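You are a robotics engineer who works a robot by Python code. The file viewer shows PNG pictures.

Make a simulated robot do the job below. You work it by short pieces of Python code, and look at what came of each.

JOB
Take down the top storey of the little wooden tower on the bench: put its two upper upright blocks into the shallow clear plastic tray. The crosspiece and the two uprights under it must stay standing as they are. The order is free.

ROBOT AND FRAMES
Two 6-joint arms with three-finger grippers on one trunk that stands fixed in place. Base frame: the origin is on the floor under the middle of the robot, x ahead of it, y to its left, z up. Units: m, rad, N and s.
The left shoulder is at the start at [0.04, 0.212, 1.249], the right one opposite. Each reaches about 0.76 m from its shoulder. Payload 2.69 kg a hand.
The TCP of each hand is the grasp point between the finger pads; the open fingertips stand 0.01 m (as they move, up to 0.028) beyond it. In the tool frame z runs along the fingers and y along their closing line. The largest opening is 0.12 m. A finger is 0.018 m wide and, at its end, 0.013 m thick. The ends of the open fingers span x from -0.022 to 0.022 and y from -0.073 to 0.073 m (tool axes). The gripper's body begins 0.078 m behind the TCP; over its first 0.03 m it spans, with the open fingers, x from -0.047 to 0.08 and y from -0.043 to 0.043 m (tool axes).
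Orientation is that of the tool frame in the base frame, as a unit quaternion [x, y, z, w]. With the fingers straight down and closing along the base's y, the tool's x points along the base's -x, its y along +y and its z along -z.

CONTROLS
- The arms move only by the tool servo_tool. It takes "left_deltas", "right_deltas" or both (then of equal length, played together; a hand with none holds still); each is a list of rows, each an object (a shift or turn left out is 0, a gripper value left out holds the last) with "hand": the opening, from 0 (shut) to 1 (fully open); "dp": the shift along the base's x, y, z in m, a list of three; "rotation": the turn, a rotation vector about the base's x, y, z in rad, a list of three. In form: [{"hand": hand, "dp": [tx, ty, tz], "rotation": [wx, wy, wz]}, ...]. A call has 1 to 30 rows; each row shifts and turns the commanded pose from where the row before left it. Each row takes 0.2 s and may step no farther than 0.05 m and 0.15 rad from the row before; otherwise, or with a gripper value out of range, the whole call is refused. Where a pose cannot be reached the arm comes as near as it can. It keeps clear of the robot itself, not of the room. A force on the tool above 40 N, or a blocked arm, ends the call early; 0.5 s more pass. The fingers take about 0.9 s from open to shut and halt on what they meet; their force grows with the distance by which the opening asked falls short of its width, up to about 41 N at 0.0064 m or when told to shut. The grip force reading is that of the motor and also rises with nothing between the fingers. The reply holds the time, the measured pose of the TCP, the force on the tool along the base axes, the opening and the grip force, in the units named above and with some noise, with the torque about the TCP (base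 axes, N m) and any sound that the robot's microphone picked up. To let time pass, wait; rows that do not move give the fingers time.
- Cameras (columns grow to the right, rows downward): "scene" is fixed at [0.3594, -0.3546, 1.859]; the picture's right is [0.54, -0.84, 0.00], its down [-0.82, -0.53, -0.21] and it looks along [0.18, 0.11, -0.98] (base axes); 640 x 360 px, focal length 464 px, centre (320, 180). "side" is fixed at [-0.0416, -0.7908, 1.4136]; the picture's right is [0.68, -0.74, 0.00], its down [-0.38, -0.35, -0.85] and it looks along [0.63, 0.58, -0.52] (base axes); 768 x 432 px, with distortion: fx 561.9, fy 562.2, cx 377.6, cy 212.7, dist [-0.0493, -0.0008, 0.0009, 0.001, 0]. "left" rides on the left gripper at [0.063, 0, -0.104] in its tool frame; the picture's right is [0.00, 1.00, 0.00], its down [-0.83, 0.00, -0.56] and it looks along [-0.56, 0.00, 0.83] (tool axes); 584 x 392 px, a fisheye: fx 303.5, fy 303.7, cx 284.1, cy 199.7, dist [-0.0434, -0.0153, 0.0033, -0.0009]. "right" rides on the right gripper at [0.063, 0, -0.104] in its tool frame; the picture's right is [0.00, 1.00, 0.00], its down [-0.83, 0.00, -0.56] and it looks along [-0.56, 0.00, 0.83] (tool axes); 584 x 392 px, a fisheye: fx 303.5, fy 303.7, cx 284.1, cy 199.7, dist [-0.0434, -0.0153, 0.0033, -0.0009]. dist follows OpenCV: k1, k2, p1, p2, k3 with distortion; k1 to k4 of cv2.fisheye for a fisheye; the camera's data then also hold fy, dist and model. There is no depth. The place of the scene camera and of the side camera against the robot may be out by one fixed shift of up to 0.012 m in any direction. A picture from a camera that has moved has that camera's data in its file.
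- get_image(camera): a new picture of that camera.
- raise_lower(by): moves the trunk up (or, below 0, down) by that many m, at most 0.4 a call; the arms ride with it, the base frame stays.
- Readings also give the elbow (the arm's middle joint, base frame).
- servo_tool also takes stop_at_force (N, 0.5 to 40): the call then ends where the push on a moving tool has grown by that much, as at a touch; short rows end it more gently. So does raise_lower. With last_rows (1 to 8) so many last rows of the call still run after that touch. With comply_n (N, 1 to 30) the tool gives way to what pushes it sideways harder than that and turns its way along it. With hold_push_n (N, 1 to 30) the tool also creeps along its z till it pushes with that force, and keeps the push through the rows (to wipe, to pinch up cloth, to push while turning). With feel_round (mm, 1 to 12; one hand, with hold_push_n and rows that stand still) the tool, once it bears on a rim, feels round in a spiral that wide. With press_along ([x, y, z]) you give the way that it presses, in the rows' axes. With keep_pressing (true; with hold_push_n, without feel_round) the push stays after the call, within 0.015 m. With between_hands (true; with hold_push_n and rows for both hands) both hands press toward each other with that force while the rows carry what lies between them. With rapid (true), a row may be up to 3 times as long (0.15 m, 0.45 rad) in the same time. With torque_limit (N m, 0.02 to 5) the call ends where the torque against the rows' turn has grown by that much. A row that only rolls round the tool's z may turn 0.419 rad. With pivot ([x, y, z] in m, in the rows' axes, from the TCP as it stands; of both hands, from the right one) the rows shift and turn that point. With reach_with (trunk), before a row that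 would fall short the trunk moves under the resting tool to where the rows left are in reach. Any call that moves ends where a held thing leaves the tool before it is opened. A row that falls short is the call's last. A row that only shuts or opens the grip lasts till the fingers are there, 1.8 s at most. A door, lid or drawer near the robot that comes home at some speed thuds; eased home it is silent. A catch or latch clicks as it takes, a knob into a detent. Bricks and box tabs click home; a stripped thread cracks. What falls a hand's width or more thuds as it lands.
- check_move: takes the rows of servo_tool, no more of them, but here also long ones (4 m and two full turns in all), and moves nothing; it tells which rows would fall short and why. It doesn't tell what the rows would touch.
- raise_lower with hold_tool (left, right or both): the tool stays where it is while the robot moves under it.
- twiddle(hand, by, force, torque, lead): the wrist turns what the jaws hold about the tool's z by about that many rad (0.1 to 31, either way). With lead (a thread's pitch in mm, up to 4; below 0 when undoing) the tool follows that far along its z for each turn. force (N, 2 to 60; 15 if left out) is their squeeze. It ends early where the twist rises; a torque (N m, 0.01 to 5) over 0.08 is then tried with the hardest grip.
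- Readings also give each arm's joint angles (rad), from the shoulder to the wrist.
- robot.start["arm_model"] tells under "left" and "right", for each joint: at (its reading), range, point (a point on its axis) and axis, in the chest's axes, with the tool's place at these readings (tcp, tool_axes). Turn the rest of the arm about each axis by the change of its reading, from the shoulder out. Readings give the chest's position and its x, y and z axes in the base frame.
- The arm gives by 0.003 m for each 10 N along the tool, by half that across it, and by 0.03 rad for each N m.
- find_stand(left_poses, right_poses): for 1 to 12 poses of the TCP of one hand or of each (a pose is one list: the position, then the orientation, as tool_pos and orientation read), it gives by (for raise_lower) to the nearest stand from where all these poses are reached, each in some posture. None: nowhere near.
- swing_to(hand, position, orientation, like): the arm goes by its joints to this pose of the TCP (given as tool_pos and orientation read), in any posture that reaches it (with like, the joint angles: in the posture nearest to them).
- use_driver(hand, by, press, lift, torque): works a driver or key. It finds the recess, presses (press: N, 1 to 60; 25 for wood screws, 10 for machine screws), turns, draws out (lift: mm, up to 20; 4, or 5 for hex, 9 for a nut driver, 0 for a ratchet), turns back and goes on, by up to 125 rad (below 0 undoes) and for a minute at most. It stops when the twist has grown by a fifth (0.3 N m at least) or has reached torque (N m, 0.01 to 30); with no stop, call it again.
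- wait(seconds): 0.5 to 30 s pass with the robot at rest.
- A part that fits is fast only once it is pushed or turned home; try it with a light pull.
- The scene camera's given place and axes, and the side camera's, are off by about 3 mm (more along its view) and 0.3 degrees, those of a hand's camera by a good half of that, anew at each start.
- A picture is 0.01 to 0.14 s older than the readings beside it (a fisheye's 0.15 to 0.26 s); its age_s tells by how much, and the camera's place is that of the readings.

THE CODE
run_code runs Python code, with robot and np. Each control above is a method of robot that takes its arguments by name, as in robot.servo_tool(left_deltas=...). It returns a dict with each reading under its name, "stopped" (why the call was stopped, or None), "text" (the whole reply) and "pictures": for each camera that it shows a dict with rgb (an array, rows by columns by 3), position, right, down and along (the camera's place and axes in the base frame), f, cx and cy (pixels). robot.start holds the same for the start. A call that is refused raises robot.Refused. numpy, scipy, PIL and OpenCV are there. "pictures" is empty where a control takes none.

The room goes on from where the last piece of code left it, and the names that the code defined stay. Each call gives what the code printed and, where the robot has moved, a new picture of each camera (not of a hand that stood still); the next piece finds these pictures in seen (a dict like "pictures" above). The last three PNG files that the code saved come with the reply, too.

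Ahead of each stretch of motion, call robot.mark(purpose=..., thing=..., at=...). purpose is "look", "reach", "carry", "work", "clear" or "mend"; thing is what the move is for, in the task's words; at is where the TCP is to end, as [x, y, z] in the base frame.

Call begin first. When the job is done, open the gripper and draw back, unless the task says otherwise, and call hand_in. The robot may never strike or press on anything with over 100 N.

Request:
begin()

```text
The code runs in /workdir/runs/start0.
time_s: 0.0
left_tool_pos: [0.5514, 0.2123, 1.0229]
left_orientation: [0.001, 1.0, 0.0, 0.0]
left_contact_force: [0.1, -0.9, 0.5]
left_wrist_torque: [0.02, -0.02, 0.01]
left_gripper_width: 0.12
left_finger_force: 0.1
left_joint angles: [1.203, 0.0, 0.0, 0.805, 0.0, -2.007, 0.0]
left_elbow: [0.3234, 0.2092, 1.1677]
right_tool_pos: [0.2953, -0.3704, 1.1691]
right_orientation: [0.0, 1.0, 0.0, 0.001]
right_contact_force: [-0.3, -0.3, 0.0]
right_wrist_torque: [0.02, 0.03, -0.01]
right_gripper_width: 0.1201
right_finger_force: 0.0
right_joint angles: [-0.002, 2.299, 0.0, 2.032, -0.897, 1.269, -2.787]
right_elbow: [0.0663, -0.4319, 1.4435]
trunk travel left (down, up): [-0.376, 0.121]
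chest position: [-0.0007, 0.0009, 1.249]
chest axes: [[1.0, -0.0002, -0.0002], [0.0002, 1.0, 0.0001], [0.0002, -0.0001, 1.0]]
at 0 s; pictures: scene, right, left, side
```

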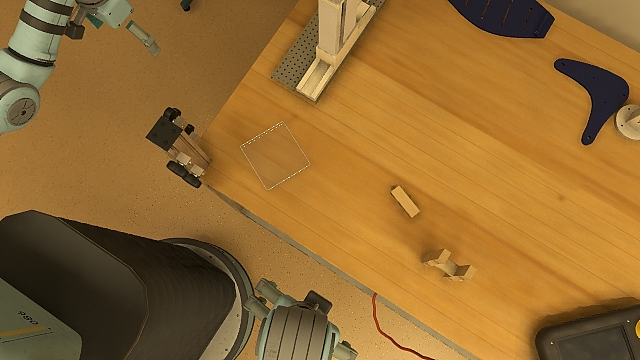

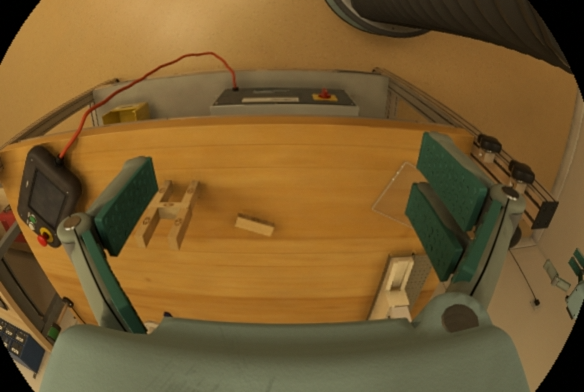

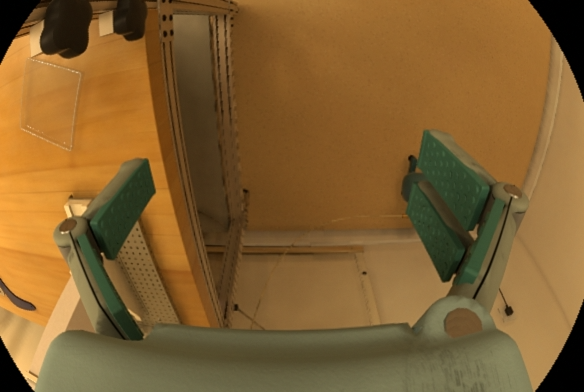

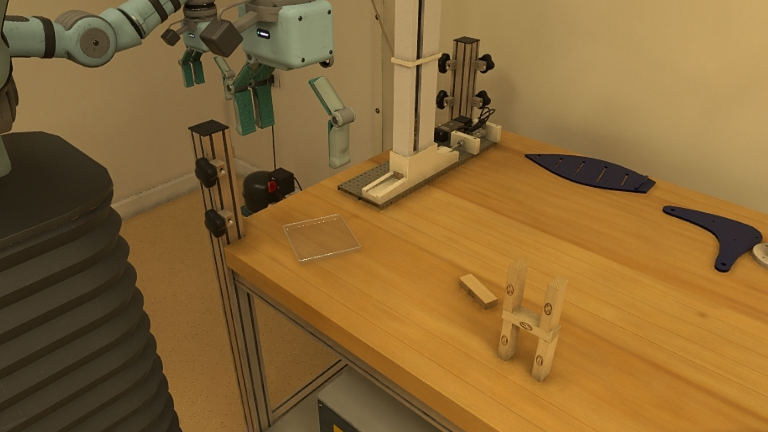

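```python
from PIL import Image
import cv2
S=robot.start
print(S.keys())
P=S['pictures']
for k,v in P.items():
    print(k,{a:b for a,b in v.items() if a!='rgb'})
def crop(img,box,s,name):
    im=Image.fromarray(img).crop(box)
    im=im.resize((im.width*s,im.height*s),Image.BICUBIC); im.save(name)
crop(P['side']['rgb'],(440,240,600,400),6,'a.png')
crop(P['scene']['rgb'],(380,170,500,300),8,'b.png')
crop(P['right']['rgb'],(120,160,290,270),6,'c.png')
print(S['arm_model'])
```

```text
dict_keys(['stopped', 'text', 'time_s', 'left_tool_pos', 'left_orientation', 'left_contact_force', 'left_wrist_torque', 'left_gripper_width', 'left_finger_force', 'left_joint angles', 'left_elbow', 'right_tool_pos', 'right_orientation', 'right_contact_force', 'right_wrist_torque', 'right_gripper_width', 'right_finger_force', 'right_joint angles', 'right_elbow', 'trunk travel left (down, up)', 'chest position', 'chest axes', 'pictures', 'arm_model'])
scene {'position': array([ 0.3594, -0.3546,  1.859 ]), 'right': array([ 0.5398, -0.8418,  0.    ]), 'down': array([-0.8232, -0.5279, -0.2091]), 'along': array([ 0.176 ,  0.1129, -0.9779]), 'f': 464.1, 'cx': 320.0, 'cy': 180.0, 'age_s': 0.024}
right {'position': array([ 0.2318, -0.3715,  1.2723]), 'right': array([-3.4e-03,  1.0e+00,  1.0e-04]), 'down': array([0.831 , 0.0028, 0.5563]), 'along': array([ 0.5563,  0.002 , -0.831 ]), 'f': 303.5, 'cx': 284.1, 'cy': 199.7, 'fy': 303.7, 'dist': array([-0.0434, -0.0153,  0.0033, -0.0009]), 'model': 'fisheye', 'age_s': 0.194}
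left {'position': array([0.489 , 0.211 , 1.1273]), 'right': array([4.6e-03, 1.0e+00, 4.0e-04]), 'down': array([ 0.8321, -0.004 ,  0.5545]), 'along': array([ 0.5545, -0.0021, -0.8322]), 'f': 303.5, 'cx': 284.1, 'cy': 199.7, 'fy': 303.7, 'dist': array([-0.0434, -0.0153,  0.0033, -0.0009]), 'model': 'fisheye', 'age_s': 0.205}
side {'position': array([-0.0416, -0.7908,  1.4136]), 'right': array([ 0.6759, -0.737 ,  0.    ]), 'down': array([-0.3843, -0.3524, -0.8533]), 'along': array([ 0.6289,  0.5768, -0.5214]), 'f': 561.9, 'cx': 377.6, 'cy': 212.7, 'fy': 562.2, 'dist': array([-0.0493, -0.0008,  0.0009,  0.001 ,  0.    ]), 'model': 'radial', 'age_s': 0.034}
{'left': {'at': [1.20201, -0.00017, 0.0, 0.80425, -0.00052, -2.00626, -0.00087], 'range': [[-1.15192, 2.96706], [-0.40143, 2.56563], [0.0, 0.0], [0.03491, 2.51327], [-2.86234, 2.86234], [-2.00713, 2.00713], [-3.00197, 3.00197]], 'point': [[0.0398, 0.1475, 0.0001], [0.0398, 0.2122, 0.0001], [0.1218, 0.2122, -0.0316], [0.3232, 0.2122, -0.0797], [0.4042, 0.2121, -0.0725], [0.5514, 0.2121, -0.004], [0.5515, 0.2122, -0.059]], 'axis': [[0.0, -1.0, 0.0001], [0.3603, 0.0001, 0.9328], [0.0, 0.0, 0.0], [-0.0001, -1.0, 0.0001], [-0.9066, 0.0, -0.422], [0.0001, -1.0, -0.0003], [-0.0002, -0.0003, 1.0]], 'slides': [False, False, False, False, False, False, False], 'tcp': [0.5515, 0.2122, -0.2244], 'tool_axes': [[-1.0, 0.0007, -0.0002], [0.0007, 1.0, 0.0003], [0.0002, 0.0003, -1.0]]}, 'right': {'at': [-0.00157, 2.29808, 0.0, 2.03104, -0.89797, 1.2692, -2.78677], 'range': [[-1.15192, 2.96706], [-0.40143, 2.56563], [0.0, 0.0], [0.03491, 2.51327], [-2.86234, 2.86234], [-2.00713, 2.00713], [-3.00197, 3.00197]], 'point': [[0.0398, -0.1472, 0.0001], [0.0398, -0.2119, 0.0001], [0.0398, -0.2776, 0.0586], [0.0677, -0.4309, 0.195], [0.1485, -0.4241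, 0.1888], [0.294, -0.3702, 0.1407], [0.294, -0.3702, 0.0857]], 'axis': [[0.0, -1.0, 0.0001], [-1.0, 0.0, 0.0014], [0.0, 0.0, 0.0], [0.001, 0.6649, 0.7469], [0.8955, 0.3318, -0.2966], [-0.3474, 0.9377, 0.0001], [0.0004, 0.0003, -1.0]], 'slides': [False, False, False, False, False, False, False], 'tcp': [0.2941, -0.3701, -0.0797], 'tool_axes': [[-1.0, 0.0001, -0.0004], [0.0001, 1.0, 0.0003], [0.0004, 0.0003, -1.0]]}}
at 0 s; pictures: a.png, b.png, c.png
```

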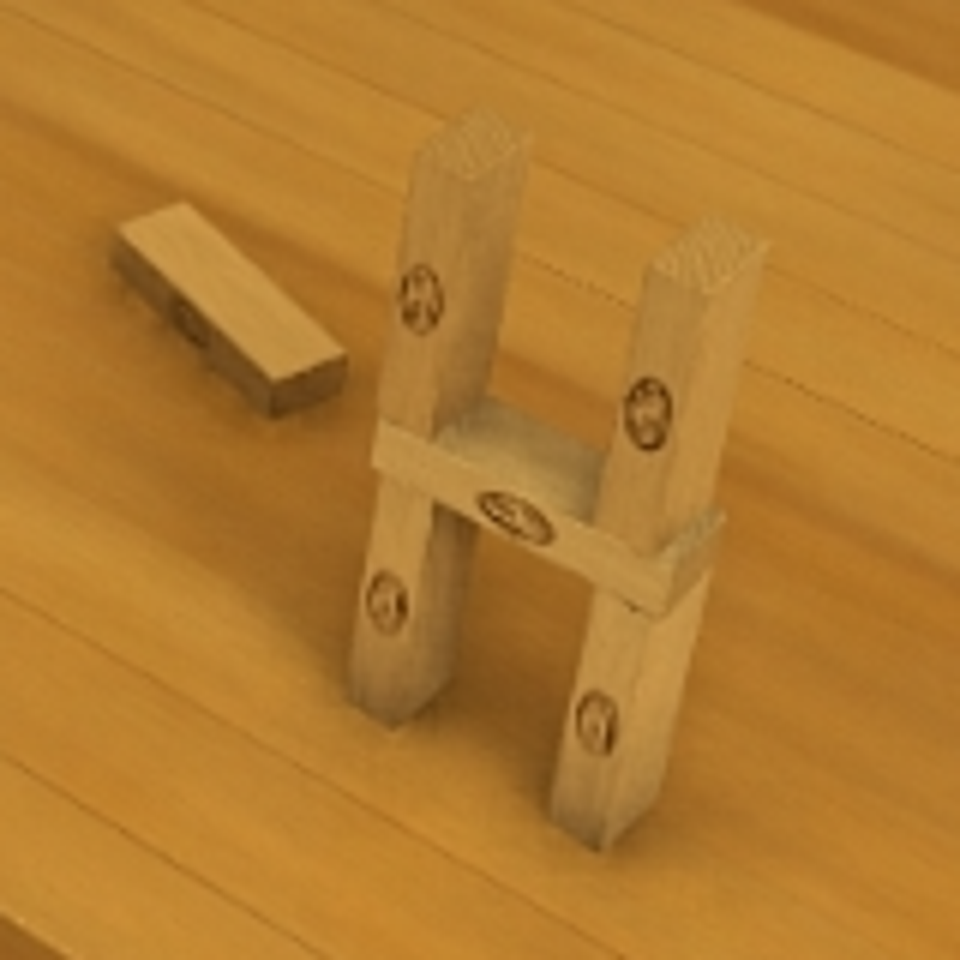

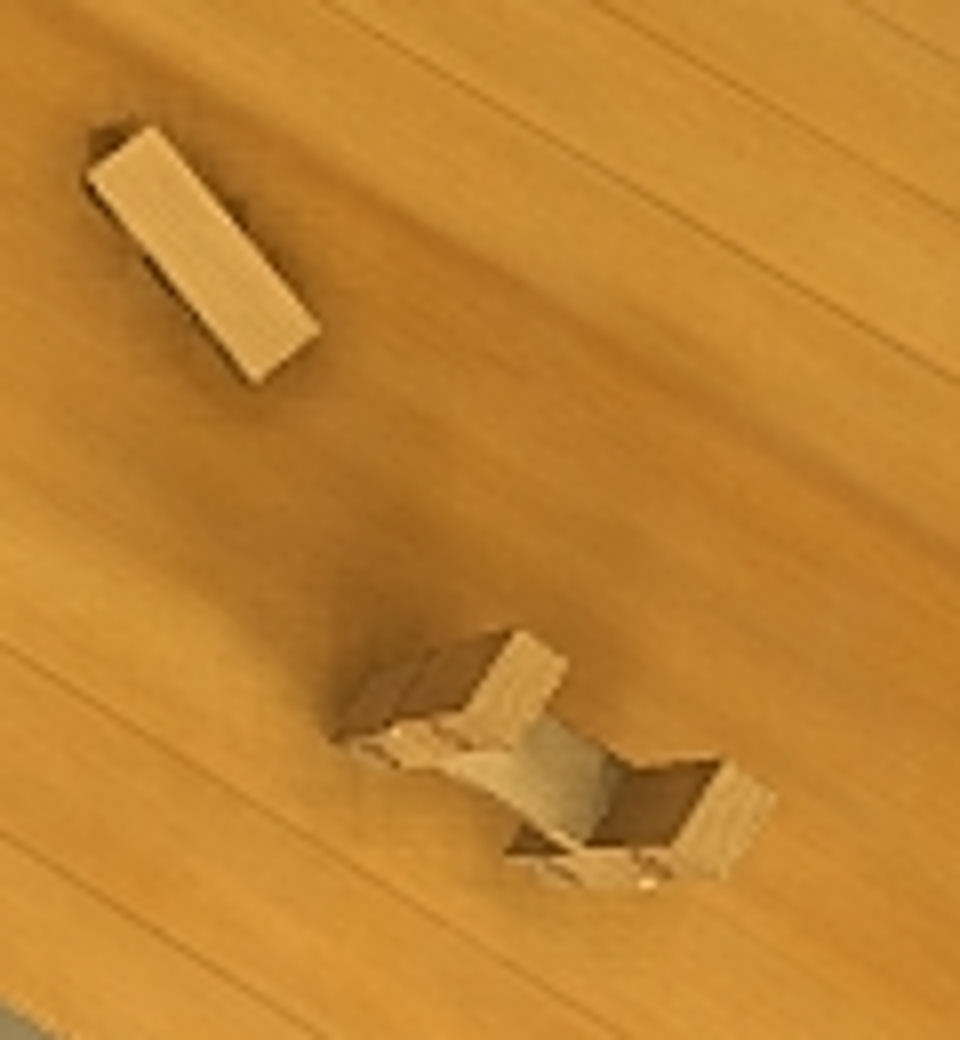

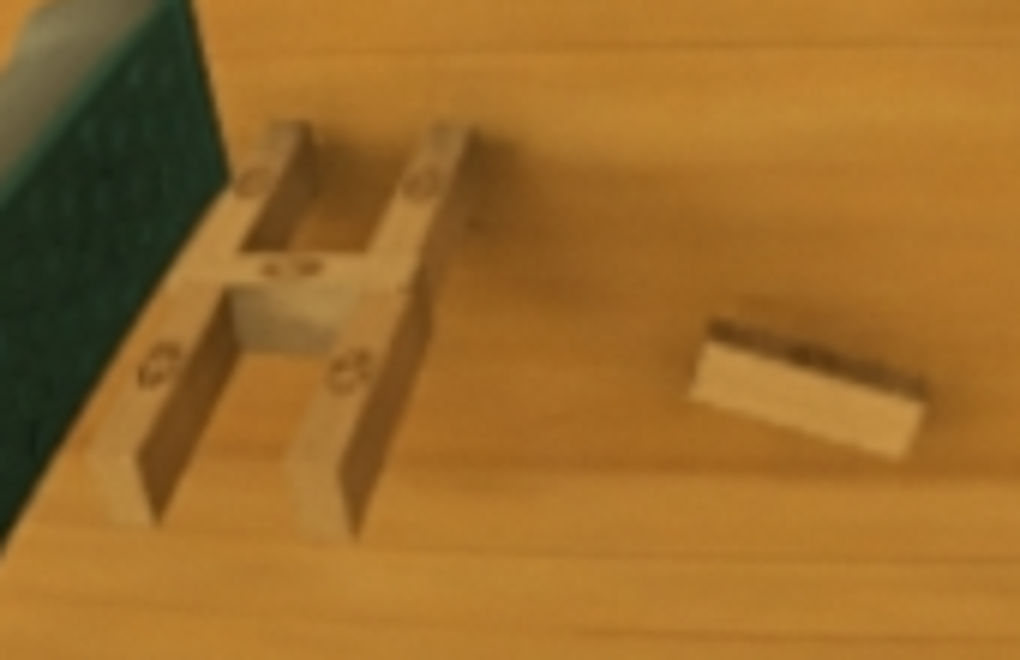

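```python
from scipy.optimize import least_squares
from scipy.spatial.transform import Rotation as Rot
def proj(c,X):
    X=np.atleast_2d(X)-c['position']
    x=X@c['right'];y=X@c['down'];z=X@c['along']
    m=c.get('model');fy=c.get('fy',c['f'])
    if m=='fisheye':
        r=np.hypot(x,y);th=np.arctan2(r,z);k=c['dist']
        td=th*(1+k[0]*th**2+k[1]*th**4+k[2]*th**6+k[3]*th**8)
        a=x/r*td;b=y/r*td
    else:
        a=x/z;b=y/z
        if m=='radial':
            k1,k2,p1,p2,k3=c['dist'];r2=a*a+b*b;g=1+k1*r2+k2*r2**2+k3*r2**3
            a,b=a*g+2*p1*a*b+p2*(r2+2*a*a), b*g+p1*(r2+2*b*b)+2*p2*a*b
    return np.stack([c['f']*a+c['cx'],fy*b+c['cy']],1)
def ray(c,uv):
    K=np.array([[c['f'],0,c['cx']],[0,c.get('fy',c['f']),c['cy']],[0,0,1.]])
    p=np.array([[uv]],float);m=c.get('model')
    if m=='fisheye': a,b=cv2.fisheye.undistortPoints(p,K,np.array(c['dist']))[0,0]
    elif m=='radial': a,b=cv2.undistortPoints(p,K,np.array(c['dist']))[0,0]
    else: a,b=(uv[0]-c['cx'])/c['f'],(uv[1]-c['cy'])/c['f']
    d=a*c['right']+b*c['down']+c['along'];return d/np.linalg.norm(d)
def tri(obs):
    A=np.zeros((3,3));b=np.zeros(3)
    for c,uv in obs:
        d=ray(c,uv);M=np.eye(3)-np.outer(d,d);A+=M;b+=M@c['position']
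    X=np.linalg.solve(A,b)
    return X.round(4),[ (proj(c,X)[0]-uv).round(1) for c,uv in obs]
def onz(c,uv,z):
    d=ray(c,uv);return (c['position']+d*(z-c['position'][2])/d[2]).round(4)
def avg(cam,n=8):
    L=[robot.get_image(camera=cam)['pictures'][cam] for i in range(n)]
    c=dict(L[-1]); c['rgb']=np.mean([l['rgb'] for l in L],0).round().astype(np.uint8)
    for k in ('position','right','down','along'): c[k]=np.mean([l[k] for l in L],0)
    return c
P0={k:avg(k) for k in ('scene','side','right','left')}
sd=lambda x,y:(440+x/6-.5,240+y/6-.5)
sc=lambda x,y:(380+x/8-.5,170+y/8-.5)
rr=lambda x,y:(120+x/6-.5,160+y/6-.5)
pts={'loose a':(sd(118,231),sc(88,176),rr(925,403)),
'loose b':(sd(186,203),sc(152,125),rr(901,460)),
'loose c':(sd(346,353),sc(321,329),rr(690,397)),
'loose d':(sd(274,382),sc(257,383),rr(708,340)),
'A near left':(sd(420,153),sc(459,717),rr(340,468)),
'A far left':(sd(482,104),sc(518,629),rr(357,541)),
'A far right':(sd(531,131),sc(569,662),rr(303,535)),
'A near right':(sd(469,181),sc(512,750),rr(288,465)),
'B near left':(sd(650,265),sc(669,848),rr(137,455)),
'B far left':(sd(714,212),sc(727,760),rr(156,526)),
'B far right':(sd(771,243),sc(778,795),rr(106,520)),
'B near right':(sd(707,293),sc(722,880),rr(87,452)),
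'A foot near left':(sd(349,700),sc(334,738),rr(472,125)),
'B foot near left':(sd(552,823),sc(503,855),rr(308,122)),
}
for k,(a,b,c) in pts.items():
    print(k,tri([(P0['side'],a),(P0['scene'],b),(P0['right'],c)]), tri([(P0['side'],a),(P0['scene'],b)])[0])
crop(P0['side']['rgb'],(270,200,380,280),8,'a.png')
crop(P0['scene']['rgb'],(225,105,325,205),8,'b.png')
crop(P0['left']['rgb'],(0,40,120,170),8,'c.png')
```

```text
loose a (array([ 0.6059, -0.3859,  0.8201]), [array([0.7, 2.6]), array([-0.4,  2. ]), array([2.3, 3.7])]) [ 0.6091 -0.3833  0.8227]
loose b (array([ 0.6282, -0.3938,  0.8217]), [array([0.8, 2.5]), array([-0.3,  2. ]), array([2.4, 3.4])]) [ 0.6313 -0.391   0.8241]
loose c (array([ 0.6031, -0.4628,  0.8213]), [array([0.8, 2.5]), array([-0.8,  2. ]), array([1.9, 3.7])]) [ 0.6065 -0.4606  0.8236]
loose d (array([ 0.58  , -0.455 ,  0.8214]), [array([0.8, 2.5]), array([-0.9,  2. ]), array([1.8, 3.8])]) [ 0.5834 -0.453   0.8237]
A near left (array([ 0.5066, -0.5208,  0.9703]), [array([-0.5,  3.3]), array([-0.7,  1.6]), array([1.2, 4.8])]) [ 0.5092 -0.5196  0.9737]
A far left (array([ 0.5316, -0.5221,  0.9699]), [array([-0.1,  3.7]), array([-1. ,  1.7]), array([1.3, 5.2])]) [ 0.5342 -0.5208  0.974 ]
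A far right (array([ 0.5306, -0.5358,  0.9701]), [array([0.5, 3.6]), array([-1.3,  2. ]), array([1.6, 5.3])]) [ 0.5336 -0.5342  0.9737]
A near right (array([ 0.5061, -0.5343,  0.9702]), [array([0.3, 3.1]), array([-1.2,  1.6]), array([1.1, 4.6])]) [ 0.5087 -0.5332  0.9734]
B near left (array([ 0.5065, -0.5768,  0.9694]), [array([-0.1,  3.4]), array([-1.1,  1.6]), array([1. , 4.8])]) [ 0.5092 -0.5756  0.9728]
B far left (array([ 0.5313, -0.5787,  0.9693]), [array([-0.1,  3.8]), array([-1.1,  1.9]), array([1.3, 5.2])]) [ 0.5343 -0.5772  0.9732]
B far right (array([ 0.5302, -0.5928,  0.9695]), [array([0.2, 3.7]), array([-1.1,  2.1]), array([1.6, 5.1])]) [ 0.5336 -0.5911  0.9727]
B near right (array([ 0.506 , -0.5906,  0.97  ]), [array([0.3, 3.4]), array([-1.3,  1.9]), array([1.3, 4.9])]) [ 0.5092 -0.5892  0.9729]
A foot near left (array([ 0.5084, -0.525 ,  0.8078]), [array([0.7, 2.1]), array([-0.9,  2.1]), array([1.7, 3.6])]) [ 0.5125 -0.523   0.8077]
B foot near left (array([ 0.5067, -0.5806,  0.8072]), [array([0.1, 2.1]), array([-0.7,  1.9]), array([1.3, 3.4])]) [ 0.5107 -0.5791  0.8074]
at 0 s; pictures: a.png, b.png, c.png
```

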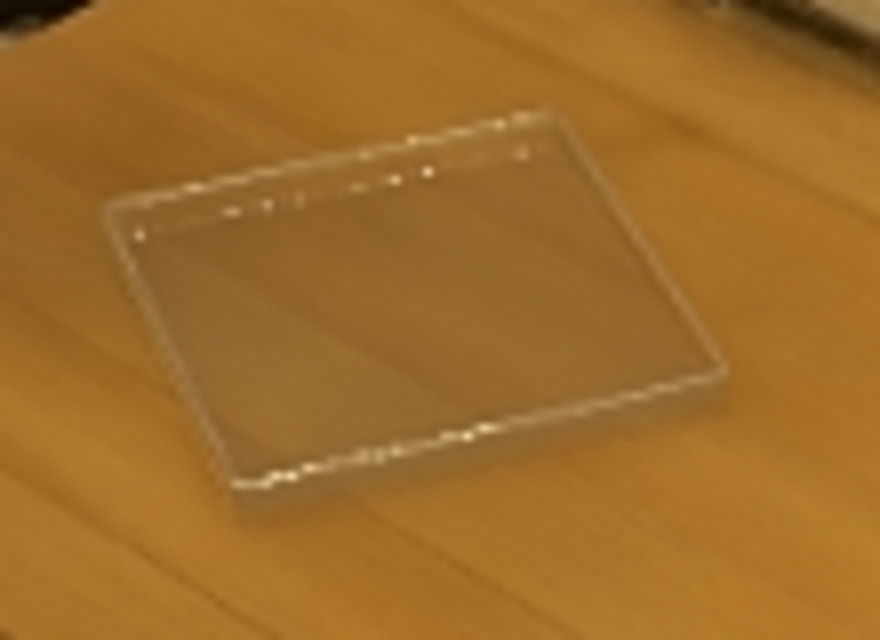

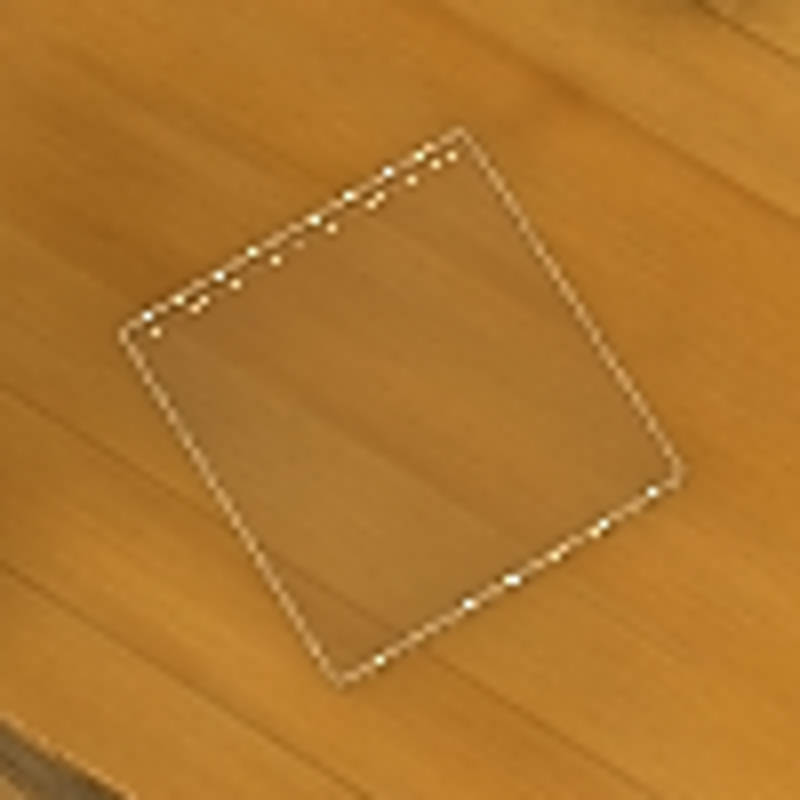

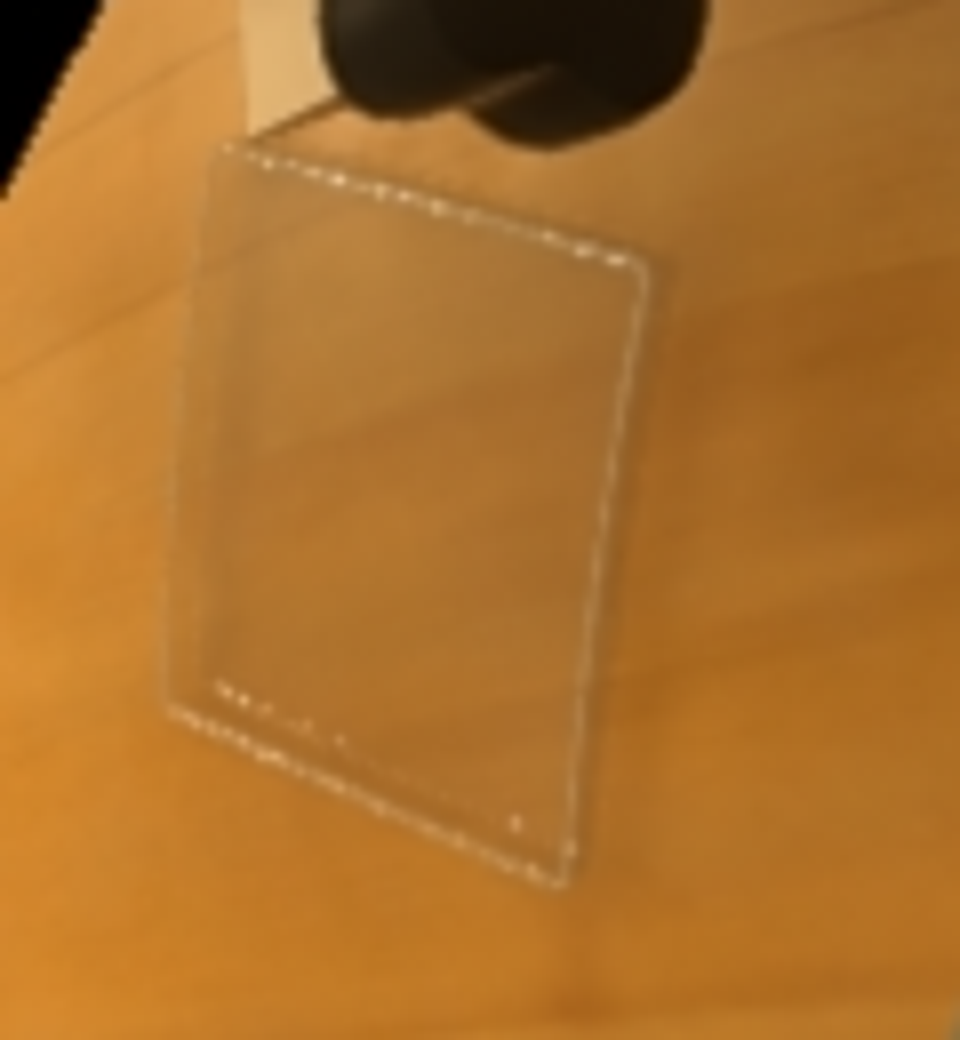

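```python
sd2=lambda x,y:(270+x/8-.5,200+y/8-.5)
sc2=lambda x,y:(225+x/8-.5,105+y/8-.5)
ll=lambda x,y:(0+x/8-.5,40+y/8-.5)
OBS={k:{'side':a,'scene':b,'right':c} for k,(a,b,c) in pts.items()}
OBS['T near left']={'side':sd2(105,209),'scene':sc2(120,333),'left':ll(650,266)}
OBS['T far left']={'side':sd2(556,112),'scene':sc2(461,129),'left':ll(567,889)}
OBS['T far right']={'side':sd2(728,375),'scene':sc2(685,477),'left':ll(162,706)}
OBS['T near right']={'side':sd2(234,489),'scene':sc2(340,686),'left':ll(214,146)}
for k in OBS:
    if k[0]=='T': print(k,tri([(P0[c],uv) for c,uv in OBS[k].items()]))
crop(P0['right']['rgb'],(360,150,450,240),10,'a.png')
crop(P0['side']['rgb'],(160,0,380,180),5,'b.png')
crop(P0['scene']['rgb'],(230,260,380,360),7,'c.png')
```

```text
T near left (array([ 0.5117, -0.0325,  0.8208]), [array([0.2, 0.4]), array([-0.8,  0.2]), array([-0.5,  1.2])])
T far left (array([ 0.6159, -0.0818,  0.8208]), [array([-0.2,  0.8]), array([-0.9,  0.7]), array([-0.3,  2.8])])
T far right (array([ 0.5639, -0.1933,  0.8192]), [array([0.2, 1. ]), array([-1.1,  0.2]), array([-0.6,  1.8])])
T near right (array([ 0.4597, -0.1432,  0.8193]), [array([1.1, 0.6]), array([-1.3, -0. ]), array([-0.5,  0.6])])
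at 0 s; pictures: a.png, b.png, c.png
```

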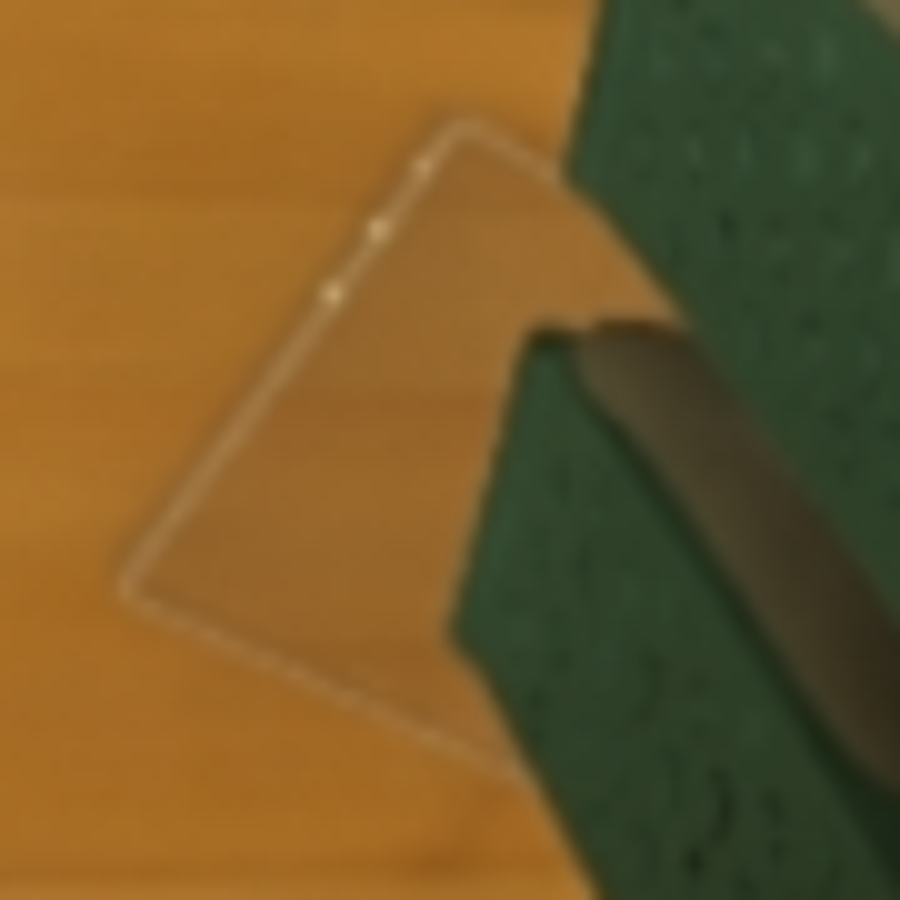

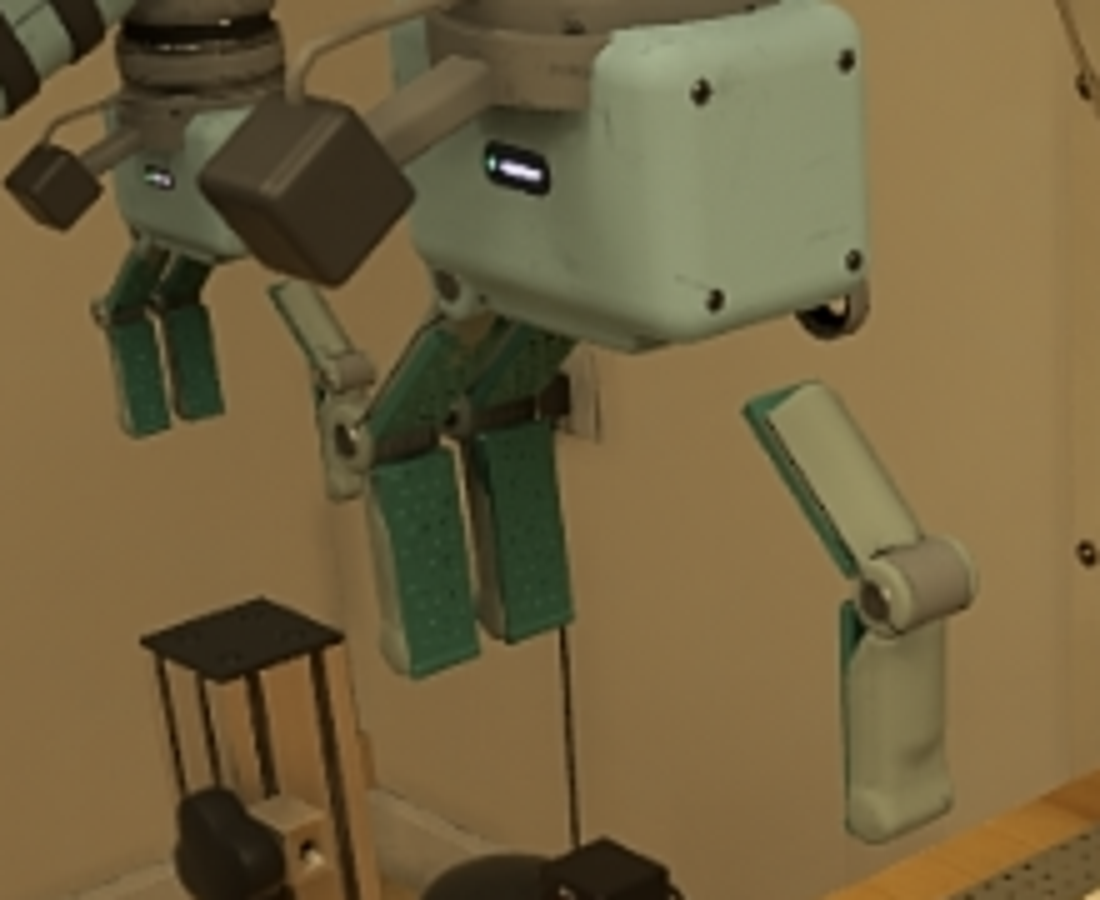

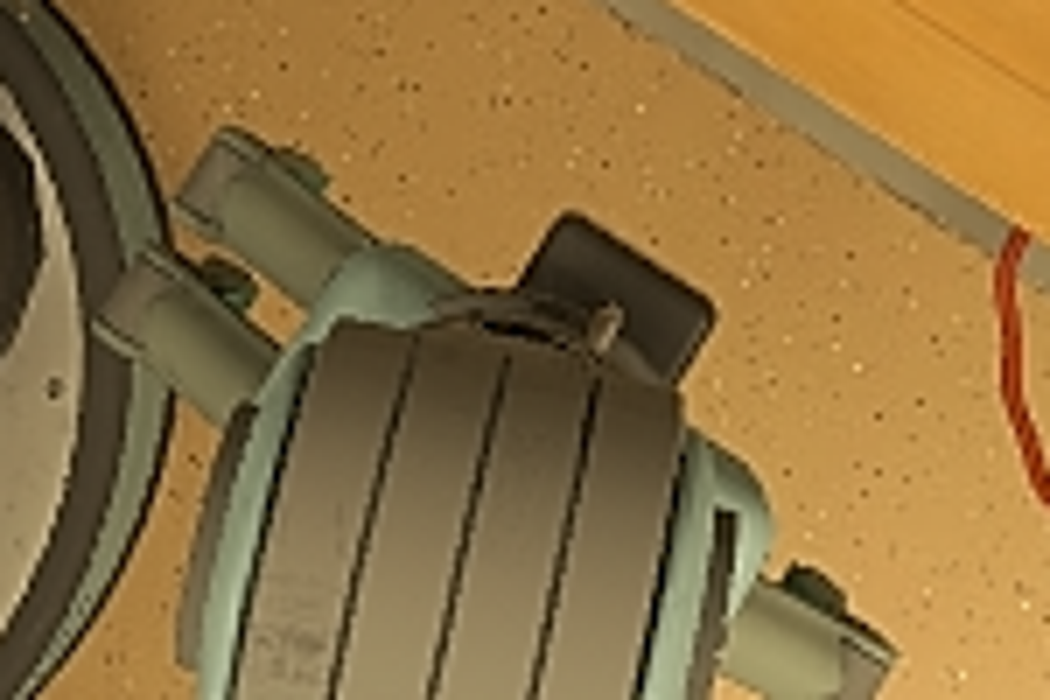

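```python
r2=lambda x,y:(360+x/10-.5,150+y/10-.5)
OBS['T near right']['right']=r2(460,118);OBS['T far right']['right']=r2(120,588)
def adj(c,dp,dr):
    c=dict(c);R=Rot.from_rotvec(dr).as_matrix();c['position']=c['position']+dp
    for k in('right','down','along'):c[k]=R@c[k]
    return c
names=list(OBS);cams=['scene','side','right','left']
X0=np.array([tri([(P0[c],uv) for c,uv in OBS[k].items()])[0] for k in names])
def unpack(p):
    C={}
    for i,c in enumerate(cams):
        C[c]=adj(P0[c],p[6*i:6*i+3]+(p[24:27] if i<2 else 0),p[6*i+3:6*i+6])
    return C,p[27:].reshape(-1,3)
def res(p):
    C,X=unpack(p);r=[]
    for k,x in zip(names,X):
        for c,uv in OBS[k].items(): r+=list((proj(C[c],x)[0]-uv)/0.4)
    for i in range(4):
        s=1 if i<2 else .55
        r+=list(p[6*i:6*i+3]/(.003*s))+list(p[6*i+3:6*i+6]/(.005*s))
    r+=list(p[24:27]/.006)
    return np.array(r)
o=least_squares(res,np.r_[np.zeros(27),X0.ravel()],x_scale=.001)
C0,X=unpack(o.x);print(o.cost,o.x[:27].reshape(-1,3).round(4))
for k,x in zip(names,X):print(k,x.round(4))
print('post',tri([(C0['side'],(208,127)),(C0['scene'],(164,133))]))
def Rtool(pitch,yaw): return Rot.from_euler('z',yaw,degrees=True)*Rot.from_euler('y',-pitch,degrees=True)*Rot.from_quat([0,1,0,0])
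p0=np.array(S['right_tool_pos']);R0=Rot.from_quat(S['right_orientation'])
for pitch in (35,45,55):
    R=Rtool(pitch,-3);z=R.apply([0,0,1])
    W=[np.array([.518,-.528,.95])-z*.09,np.array([.518,-.528,.95])-z*.012,np.array([.538,-.083,.9])-z*.012,np.array([.538,-.083,.862])-z*.012,np.array([.518,-.585,.95])-z*.09,np.array([.518,-.585,.95])-z*.012]
    rows=[{'dp':list(W[0]-p0),'rotation':list((R*R0.inv()).as_rotvec())}]+[{'dp':list(b-a)} for a,b in zip(W,W[1:])]
    print(pitch,z,robot.check_move(right_deltas=rows)['text'])
```

```text
16.387559752077856 [[ 0.      0.     -0.0002]
 [-0.0027  0.0043 -0.005 ]
 [ 0.     -0.0003 -0.0025]
 [-0.0024 -0.0004 -0.0019]
 [ 0.0003 -0.0001  0.0011]
 [ 0.0002 -0.0011  0.0025]
 [-0.0003  0.0002 -0.0003]
 [ 0.0007  0.0001 -0.0012]
 [ 0.0003 -0.0013 -0.0107]]
loose a [ 0.6051 -0.3896  0.8125]
loose b [ 0.6272 -0.3976  0.8145]
loose c [ 0.602  -0.4665  0.8141]
loose d [ 0.5791 -0.4587  0.8139]
A near left [ 0.5061 -0.5246  0.9628]
A far left [ 0.5307 -0.5257  0.9629]
A far right [ 0.5293 -0.5394  0.9633]
A near right [ 0.5053 -0.538   0.9629]
B near left [ 0.5053 -0.5805  0.9626]
B far left [ 0.5299 -0.5823  0.963 ]
B far right [ 0.5285 -0.5964  0.9632]
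B near right [ 0.5045 -0.5942  0.9634]
A foot near left [ 0.5074 -0.5289  0.7999]
B foot near left [ 0.5056 -0.5847  0.7998]
T near left [ 0.5105 -0.0395  0.8096]
T far left [ 0.6152 -0.0889  0.8103]
T far right [ 0.562  -0.2005  0.8105]
T near right [ 0.4575 -0.1507  0.8103]
post (array([0.425 , 0.0287, 1.0228]), [array([0.1, 0. ]), array([-0.1,  0. ])])
35 [ 0.57279037 -0.03001867 -0.81915204] right hand would fall short: row 1, 2, 3, 4, 5, 6 (row 1: joint 6 at its end (1 is at the shoulder); short by 0.013 m and 0.017 rad; another posture of the arm reaches the last pose; with reach_with the robot looks for a place from which the rows are in reach)
45 [ 0.70613772 -0.03700711 -0.70710678] right hand would fall short: row 1, 2, 3, 4, 5, 6 (row 1: the arm can't take that pose from this posture; short by 0.153 m and 0.436 rad; another posture of the arm reaches the last pose; with reach_with the robot looks for a place from which the rows are in reach)
55 [ 0.81802942 -0.04287111 -0.57357644] right hand would fall short: row 1, 2, 3, 4, 5, 6 (row 1: the arm can't take that pose from this posture; short by 0.193 m and 0.663 rad; another posture of the arm reaches the last pose; with reach_with the robot looks for a place from which the rows are in reach)
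at 0 s; pictures: scene, side
```

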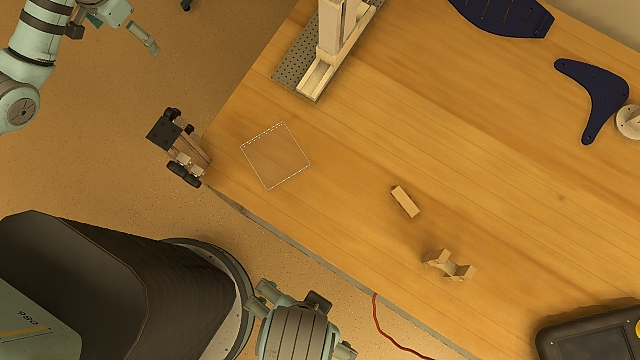

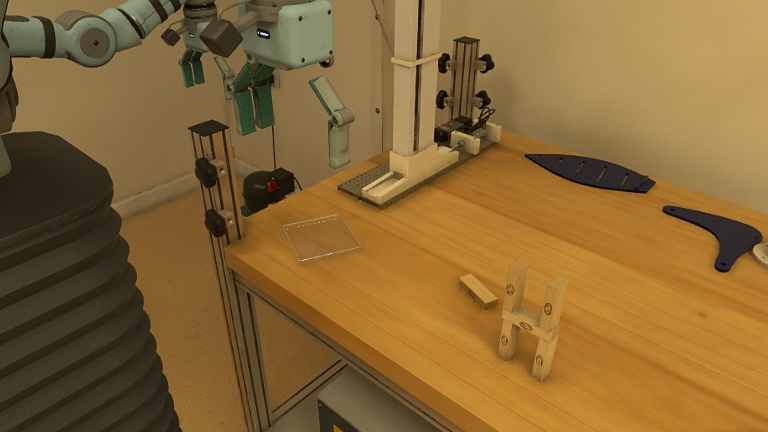

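```python
M=S['arm_model']['right'];q_at=np.array(M['at']);rng=np.array(M['range']);PT=np.array(M['point']);AX=np.array(M['axis'])
idx=[0,1,3,4,5,6]
def fk(q,chest=np.array([0,0,1.249]),full=False):
    R=np.eye(3);t=np.zeros(3);J=[]
    for i in idx:
        J.append(R@PT[i]+t+chest)
        a=AX[i]/np.linalg.norm(AX[i]);Ri=cv2.Rodrigues(a*(q[i]-q_at[i]))[0]
        t=t+R@(PT[i]-Ri@PT[i]);R=R@Ri
    p=R@np.array(M['tcp'])+t+chest;Rt=R@np.array(M['tool_axes']).T
    return (p,Rt,np.array(J)) if full else (p,Rt)
def ik(p,R,q0,dz=0):
    Rm=R.as_matrix();ch=np.array([0,0,1.249+dz])
    def f(x):
        q=np.zeros(7);q[idx]=x;pp,RR=fk(q,ch)
        return np.r_[pp-p,0.2*Rot.from_matrix(RR@Rm.T).as_rotvec()]
    o=least_squares(f,np.clip(q0[idx],rng[idx,0]+1e-3,rng[idx,1]-1e-3),bounds=(rng[idx,0],rng[idx,1]),max_nfev=60)
    q=np.zeros(7);q[idx]=o.x;return q,np.linalg.norm(o.fun)
def allik(p,R,dz=0,n=30):
    out=[];g=np.random.default_rng(0)
    for i in range(n):
        q,e=ik(p,R,g.uniform(rng[:,0],rng[:,1]),dz)
        if e<1e-3 and not any(np.abs(q-o).max()<.05 for o in out): out.append(q)
    return sorted(out,key=lambda q:tuple(q.round(1)))
np.set_printoptions(precision=4,suppress=True,linewidth=160)
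for pitch in (40,50):
    R=Rtool(pitch,-3);z=R.apply([0,0,1])
    for nm,w in dict(preA=np.array([.518,-.532,.942])-z*.09,A=np.array([.518,-.532,.942])-z*.012,B=np.array([.517,-.588,.942])-z*.012,T1=np.array([.536,-.09,.855])-z*.012,T2=np.array([.536,-.15,.855])-z*.012).items():
        print(pitch,nm,w)
        for q in allik(w,R,n=16): print('    ',q.round(2),'elbow',fk(q,full=True)[2][2].round(2))
```

```text
40 preA [ 0.4602 -0.529   1.0109]
     [-0.64  1.91  0.    1.54  1.9  -0.25  0.05] elbow [ 0.12 -0.49  1.31]
     [ 0.15  1.23  0.    1.54  1.21 -1.01  0.02] elbow [ 0.08 -0.49  1.16]
40 A [ 0.5103 -0.5316  0.9512]
     [ 0.45  0.88  0.    1.2   0.96 -1.09 -0.26] elbow [ 0.15 -0.44  1.09]
     [ 0.45  0.88  0.    1.2  -2.19  1.09  2.88] elbow [ 0.15 -0.44  1.09]
40 B [ 0.5093 -0.5876  0.9512]
     [ 0.64  0.89  0.    0.83 -2.11  1.07  2.56] elbow [ 0.17 -0.44  1.12]
     [ 0.64  0.89  0.    0.83  1.03 -1.07 -0.58] elbow [ 0.17 -0.44  1.12]
40 T1 [ 0.5283 -0.0896  0.8642]
     [ 0.31 -0.39  0.    1.5  -0.44 -1.12  0.09] elbow [ 0.15 -0.1   1.  ]
40 T2 [ 0.5283 -0.1496  0.8642]
     [ 0.3  -0.22  0.    1.59 -0.26 -1.19  0.05] elbow [ 0.15 -0.15  0.98]
50 preA [ 0.4492 -0.5284  0.9999]
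50 A [ 0.5088 -0.5315  0.9497]
     [ 0.26  0.93  0.    1.29 -2.06  0.8   2.9 ] elbow [ 0.11 -0.45  1.09]
     [ 0.26  0.93  0.    1.29  1.08 -0.8  -0.25] elbow [ 0.11 -0.45  1.09]
50 B [ 0.5078 -0.5875  0.9497]
     [ 0.43  0.94  0.    0.95 -1.86  0.83  2.53] elbow [ 0.14 -0.45  1.1 ]
     [ 0.43  0.94  0.    0.95  1.28 -0.83 -0.61] elbow [ 0.14 -0.45  1.1 ]
50 T1 [ 0.5268 -0.0895  0.8627]
50 T2 [ 0.5268 -0.1495  0.8627]
     [ 0.19 -0.23  0.    1.63 -0.27 -0.94  0.05] elbow [ 0.12 -0.14  0.97]
at 0 s; pictures: none, as the robot has not moved
```

```python
Rg=Rtool(40,-3);zg=Rg.apply([0,0,1])
A=np.array([.5179,-.5319,.943]);B=np.array([.517,-.5884,.943])
pre=A-zg*.125
qs=np.array(S['right_joint angles'])
qp,e=ik(pre,Rg,np.array([0.15,1.23,0,1.54,1.21,-1.01,0.02]));print(pre,qp,e)
for s in np.linspace(0,1,11):
    p,R,J=fk(qs+(qp-qs)*s,full=True);print(round(s,1),p,R[:,2],'elbow',J[2].round(2))
q=qp
for d in np.linspace(.125,.01,8):
    q,e=ik(A-zg*d,Rg,q);print(round(d,3),q.round(2),round(e,4))
for yaw in(10,20):
    R=Rtool(40,yaw);z=R.apply([0,0,1]);y=R.apply([0,1,0])
    for s in (1,-1):
        w=np.array([.536,-.12,.857])+s*.028*y-z*.01
        q,e=ik(w,R,np.array([.3,-.2,0,1.5,-.2,-1.1,0]));print(yaw,w,q.round(2),round(e,4),fk(q,full=True)[2][2])
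```

```text
[ 0.4377 -0.5277  1.0388] [-0.149   1.5712  0.      1.6203  1.4699 -0.7479  0.1487] 0.00640499414648152
0.0 [ 0.2938 -0.3698  1.1692] [-0.0008  0.0003 -1.    ] elbow [ 0.07 -0.43  1.44]
0.1 [ 0.3306 -0.3146  1.1739] [ 0.143   0.3293 -0.9333] elbow [ 0.07 -0.44  1.43]
0.2 [ 0.3745 -0.2796  1.2007] [ 0.3219  0.5665 -0.7586] elbow [ 0.07 -0.46  1.41]
0.3 [ 0.4215 -0.2739  1.2373] [ 0.5187  0.6705 -0.5305] elbow [ 0.07 -0.47  1.39]
0.4 [ 0.466  -0.2991  1.2694] [ 0.7081  0.6323 -0.3144] elbow [ 0.07 -0.48  1.37]
0.5 [ 0.5018 -0.3494  1.2839] [ 0.8622  0.4774 -0.1695] elbow [ 0.08 -0.49  1.35]
0.6 [ 0.5234 -0.4129  1.2727] [ 0.9565  0.2594 -0.1337] elbow [ 0.07 -0.49  1.33]
0.7 [ 0.5275 -0.4745  1.2342] [ 0.9758  0.0458 -0.2138] elbow [ 0.07 -0.5   1.31]
0.8 [ 0.5133 -0.5198  1.1742] [ 0.918  -0.0988 -0.3842] elbow [ 0.07 -0.5   1.29]
0.9 [ 0.4835 -0.5388  1.1041] [ 0.7944 -0.1296 -0.5935] elbow [ 0.07 -0.5   1.27]
1.0 [ 0.4427 -0.528   1.038 ] [ 0.6272 -0.0325 -0.7782] elbow [ 0.07 -0.51  1.25]
0.125 [-0.15  1.57  0.    1.62  1.47 -0.75  0.15] 0.0064
0.109 [-0.01  1.4   0.    1.6   1.33 -0.87  0.11] 0.0
0.092 [ 0.14  1.25  0.    1.55  1.22 -1.    0.04] 0.0
0.076 [ 0.22  1.14  0.    1.49  1.15 -1.06 -0.03] 0.0
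0.059 [ 0.29  1.06  0.    1.42  1.09 -1.09 -0.09] 0.0
0.043 [ 0.35  0.99  0.    1.35  1.04 -1.1  -0.15] 0.0
0.026 [ 0.4   0.93  0.    1.28  0.99 -1.1  -0.21] 0.0
0.01 [ 0.46  0.87  0.    1.19  0.95 -1.09 -0.27] 0.0
10 [ 0.5248 -0.0935  0.8647] [ 0.3  -0.3   0.    1.57 -0.17 -1.18 -0.18] 0.0 [ 0.149  -0.1266  0.9892]
10 [ 0.5345 -0.1487  0.8647] [ 0.33 -0.12  0.    1.57 -0.   -1.21 -0.18] 0.0 [ 0.1599 -0.1767  0.9825]
20 [ 0.5204 -0.0959  0.8647] [ 0.3  -0.21  0.    1.59  0.02 -1.23 -0.36] 0.0 [ 0.1519 -0.1495  0.984 ]
20 [ 0.5395 -0.1485  0.8647] [ 0.37 -0.04  0.    1.52  0.19 -1.23 -0.35] 0.0 [ 0.1707 -0.1989  0.9856]
at 0 s; pictures: none, as the robot has not moved
```

```python
pre=A-zg*.092
qp,e=ik(pre,Rg,np.array([0.15,1.23,0,1.54,1.21,-1.01,0.02]));print(pre,qp,e)
path=np.array([fk(qs+(qp-qs)*s)[0] for s in np.linspace(0,1,21)]);print(path[-6:])
assert e<1e-3 and path[:,2].min()>1.005
robot.mark(purpose='reach',thing='left upper upright block',at=[float(v) for v in pre])
r=robot.swing_to(hand='right',position=[float(v) for v in pre],orientation=[float(v) for v in Rg.as_quat()],like=[float(v) for v in qp])
print(r['text'])
```

```text
[ 0.4588 -0.5288  1.0135] [ 0.1367  1.2468  0.      1.5471  1.2212 -1.0023  0.0349] 5.646932739870879e-11
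[[ 0.5196 -0.5568  1.2174]
 [ 0.5119 -0.5697  1.1765]
 [ 0.5017 -0.5733  1.1333]
 [ 0.4893 -0.5673  1.0902]
 [ 0.4749 -0.5521  1.0495]
 [ 0.4588 -0.5288  1.0135]]
time_s: 3.0
left_tool_pos: [0.5516, 0.212, 1.0228]
left_orientation: [0.001, 1.0, 0.0, 0.0]
left_contact_force: [0.9, 0.9, 0.0]
left_wrist_torque: [0.0, 0.0, -0.01]
left_gripper_width: 0.12
left_finger_force: 0.2
left_joint angles: [1.203, 0.0, 0.0, 0.801, -0.002, -2.002, 0.0]
left_elbow: [0.3233, 0.2095, 1.1715]
right_tool_pos: [0.4595, -0.5288, 1.0132]
right_orientation: [0.026, 0.939, -0.008, 0.343]
right_contact_force: [0.8, -0.1, 0.3]
right_wrist_torque: [0.0, 0.03, -0.04]
right_gripper_width: 0.1201
right_finger_force: 0.0
right_joint angles: [0.134, 1.246, 0.0, 1.548, 1.22, -0.998, 0.04]
right_elbow: [0.0817, -0.49, 1.1648]
trunk travel left (down, up): [-0.376, 0.121]
chest position: [0.0022, -0.0012, 1.2502]
chest axes: [[1.0, 0.0, -0.0002], [0.0, 1.0, 0.0002], [0.0002, -0.0002, 1.0]]
at 3 s; pictures: scene, right, side
```

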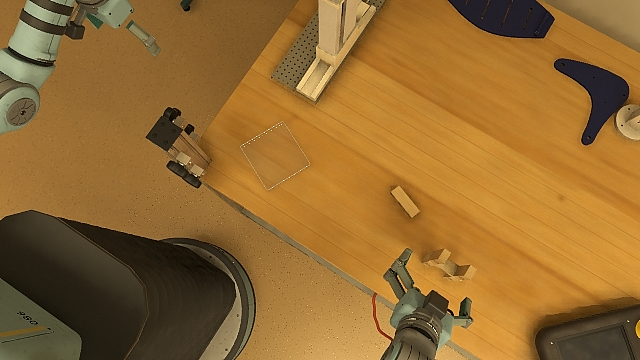

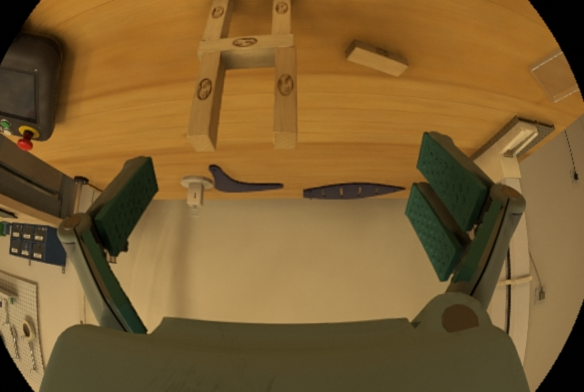

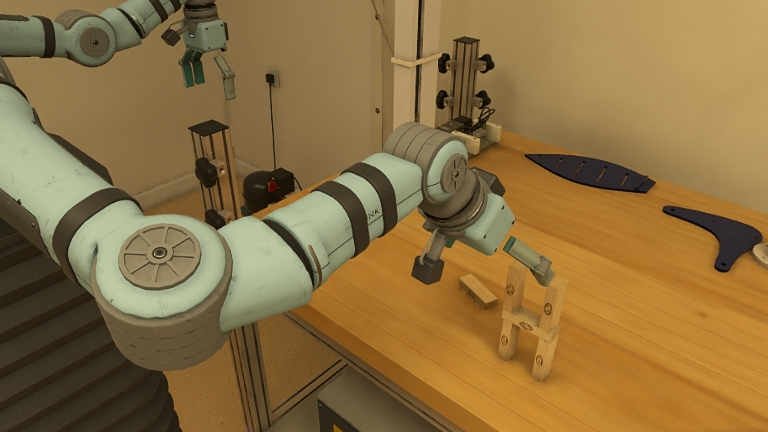

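```python
H1=avg('right');print({a:b for a,b in H1.items() if a!='rgb'})
def box(c,yaw,d):
    R=Rot.from_euler('z',yaw,degrees=True)
    V=np.array([[i,j,k] for i in(-.5,.5) for j in(-.5,.5) for k in(-.5,.5)])
    return R.apply(V*d)+c
E=[(a,b) for a in range(8) for b in range(a) if bin(a^b).count('1')==1]
def over(c,boxes,bx,s,name,pts=()):
    im=np.array(Image.fromarray(c['rgb']).crop(bx).resize(((bx[2]-bx[0])*s,(bx[3]-bx[1])*s),Image.BICUBIC))
    for V in boxes:
        u=((proj(c,V)+.5-bx[:2])*s).round().astype(int)
        for a,b in E: cv2.line(im,tuple(map(int,u[a])),tuple(map(int,u[b])),(0,255,255),1)
    for p in pts:
        u=((proj(c,p)[0]+.5-bx[:2])*s).round().astype(int);cv2.circle(im,tuple(map(int,u)),3,(255,0,0),-1)
    Image.fromarray(im).save(name)
D=np.array([.025,.0145,.0745])
bA=box([A[0],A[1],.963-.0372],-3,D);bB=box([B[0],B[1],.963-.0372],-3,D)
crop(H1['rgb'],(170,0,320,165),7,'a.png')
over(H1,[bA,bB],(170,0,320,165),7,'b.png')
p=np.array(r['right_tool_pos']);Rn=Rot.from_quat(r['right_orientation'])
tips=[p+Rn.apply(v) for v in ([.009,-.06,.01],[-.009,-.06,.01],[.022,.06,.01],[.004,.06,.01],[-.004,.06,.01],[-.022,.06,.01])]
over(H1,[],(110,110,470,240),4,'c.png',tips)
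```

```text
{'position': array([ 0.344 , -0.5236,  1.0518]), 'right': array([ 0.0524,  0.9987, -0.0004]), 'down': array([ 0.2766, -0.0141,  0.9609]), 'along': array([ 0.9596, -0.0504, -0.2769]), 'f': 303.5, 'cx': 284.1, 'cy': 199.7, 'fy': 303.7, 'dist': array([-0.0434, -0.0153,  0.0033, -0.0009]), 'model': 'fisheye', 'age_s': 0.192}
at 3 s; pictures: a.png, b.png, c.png
```

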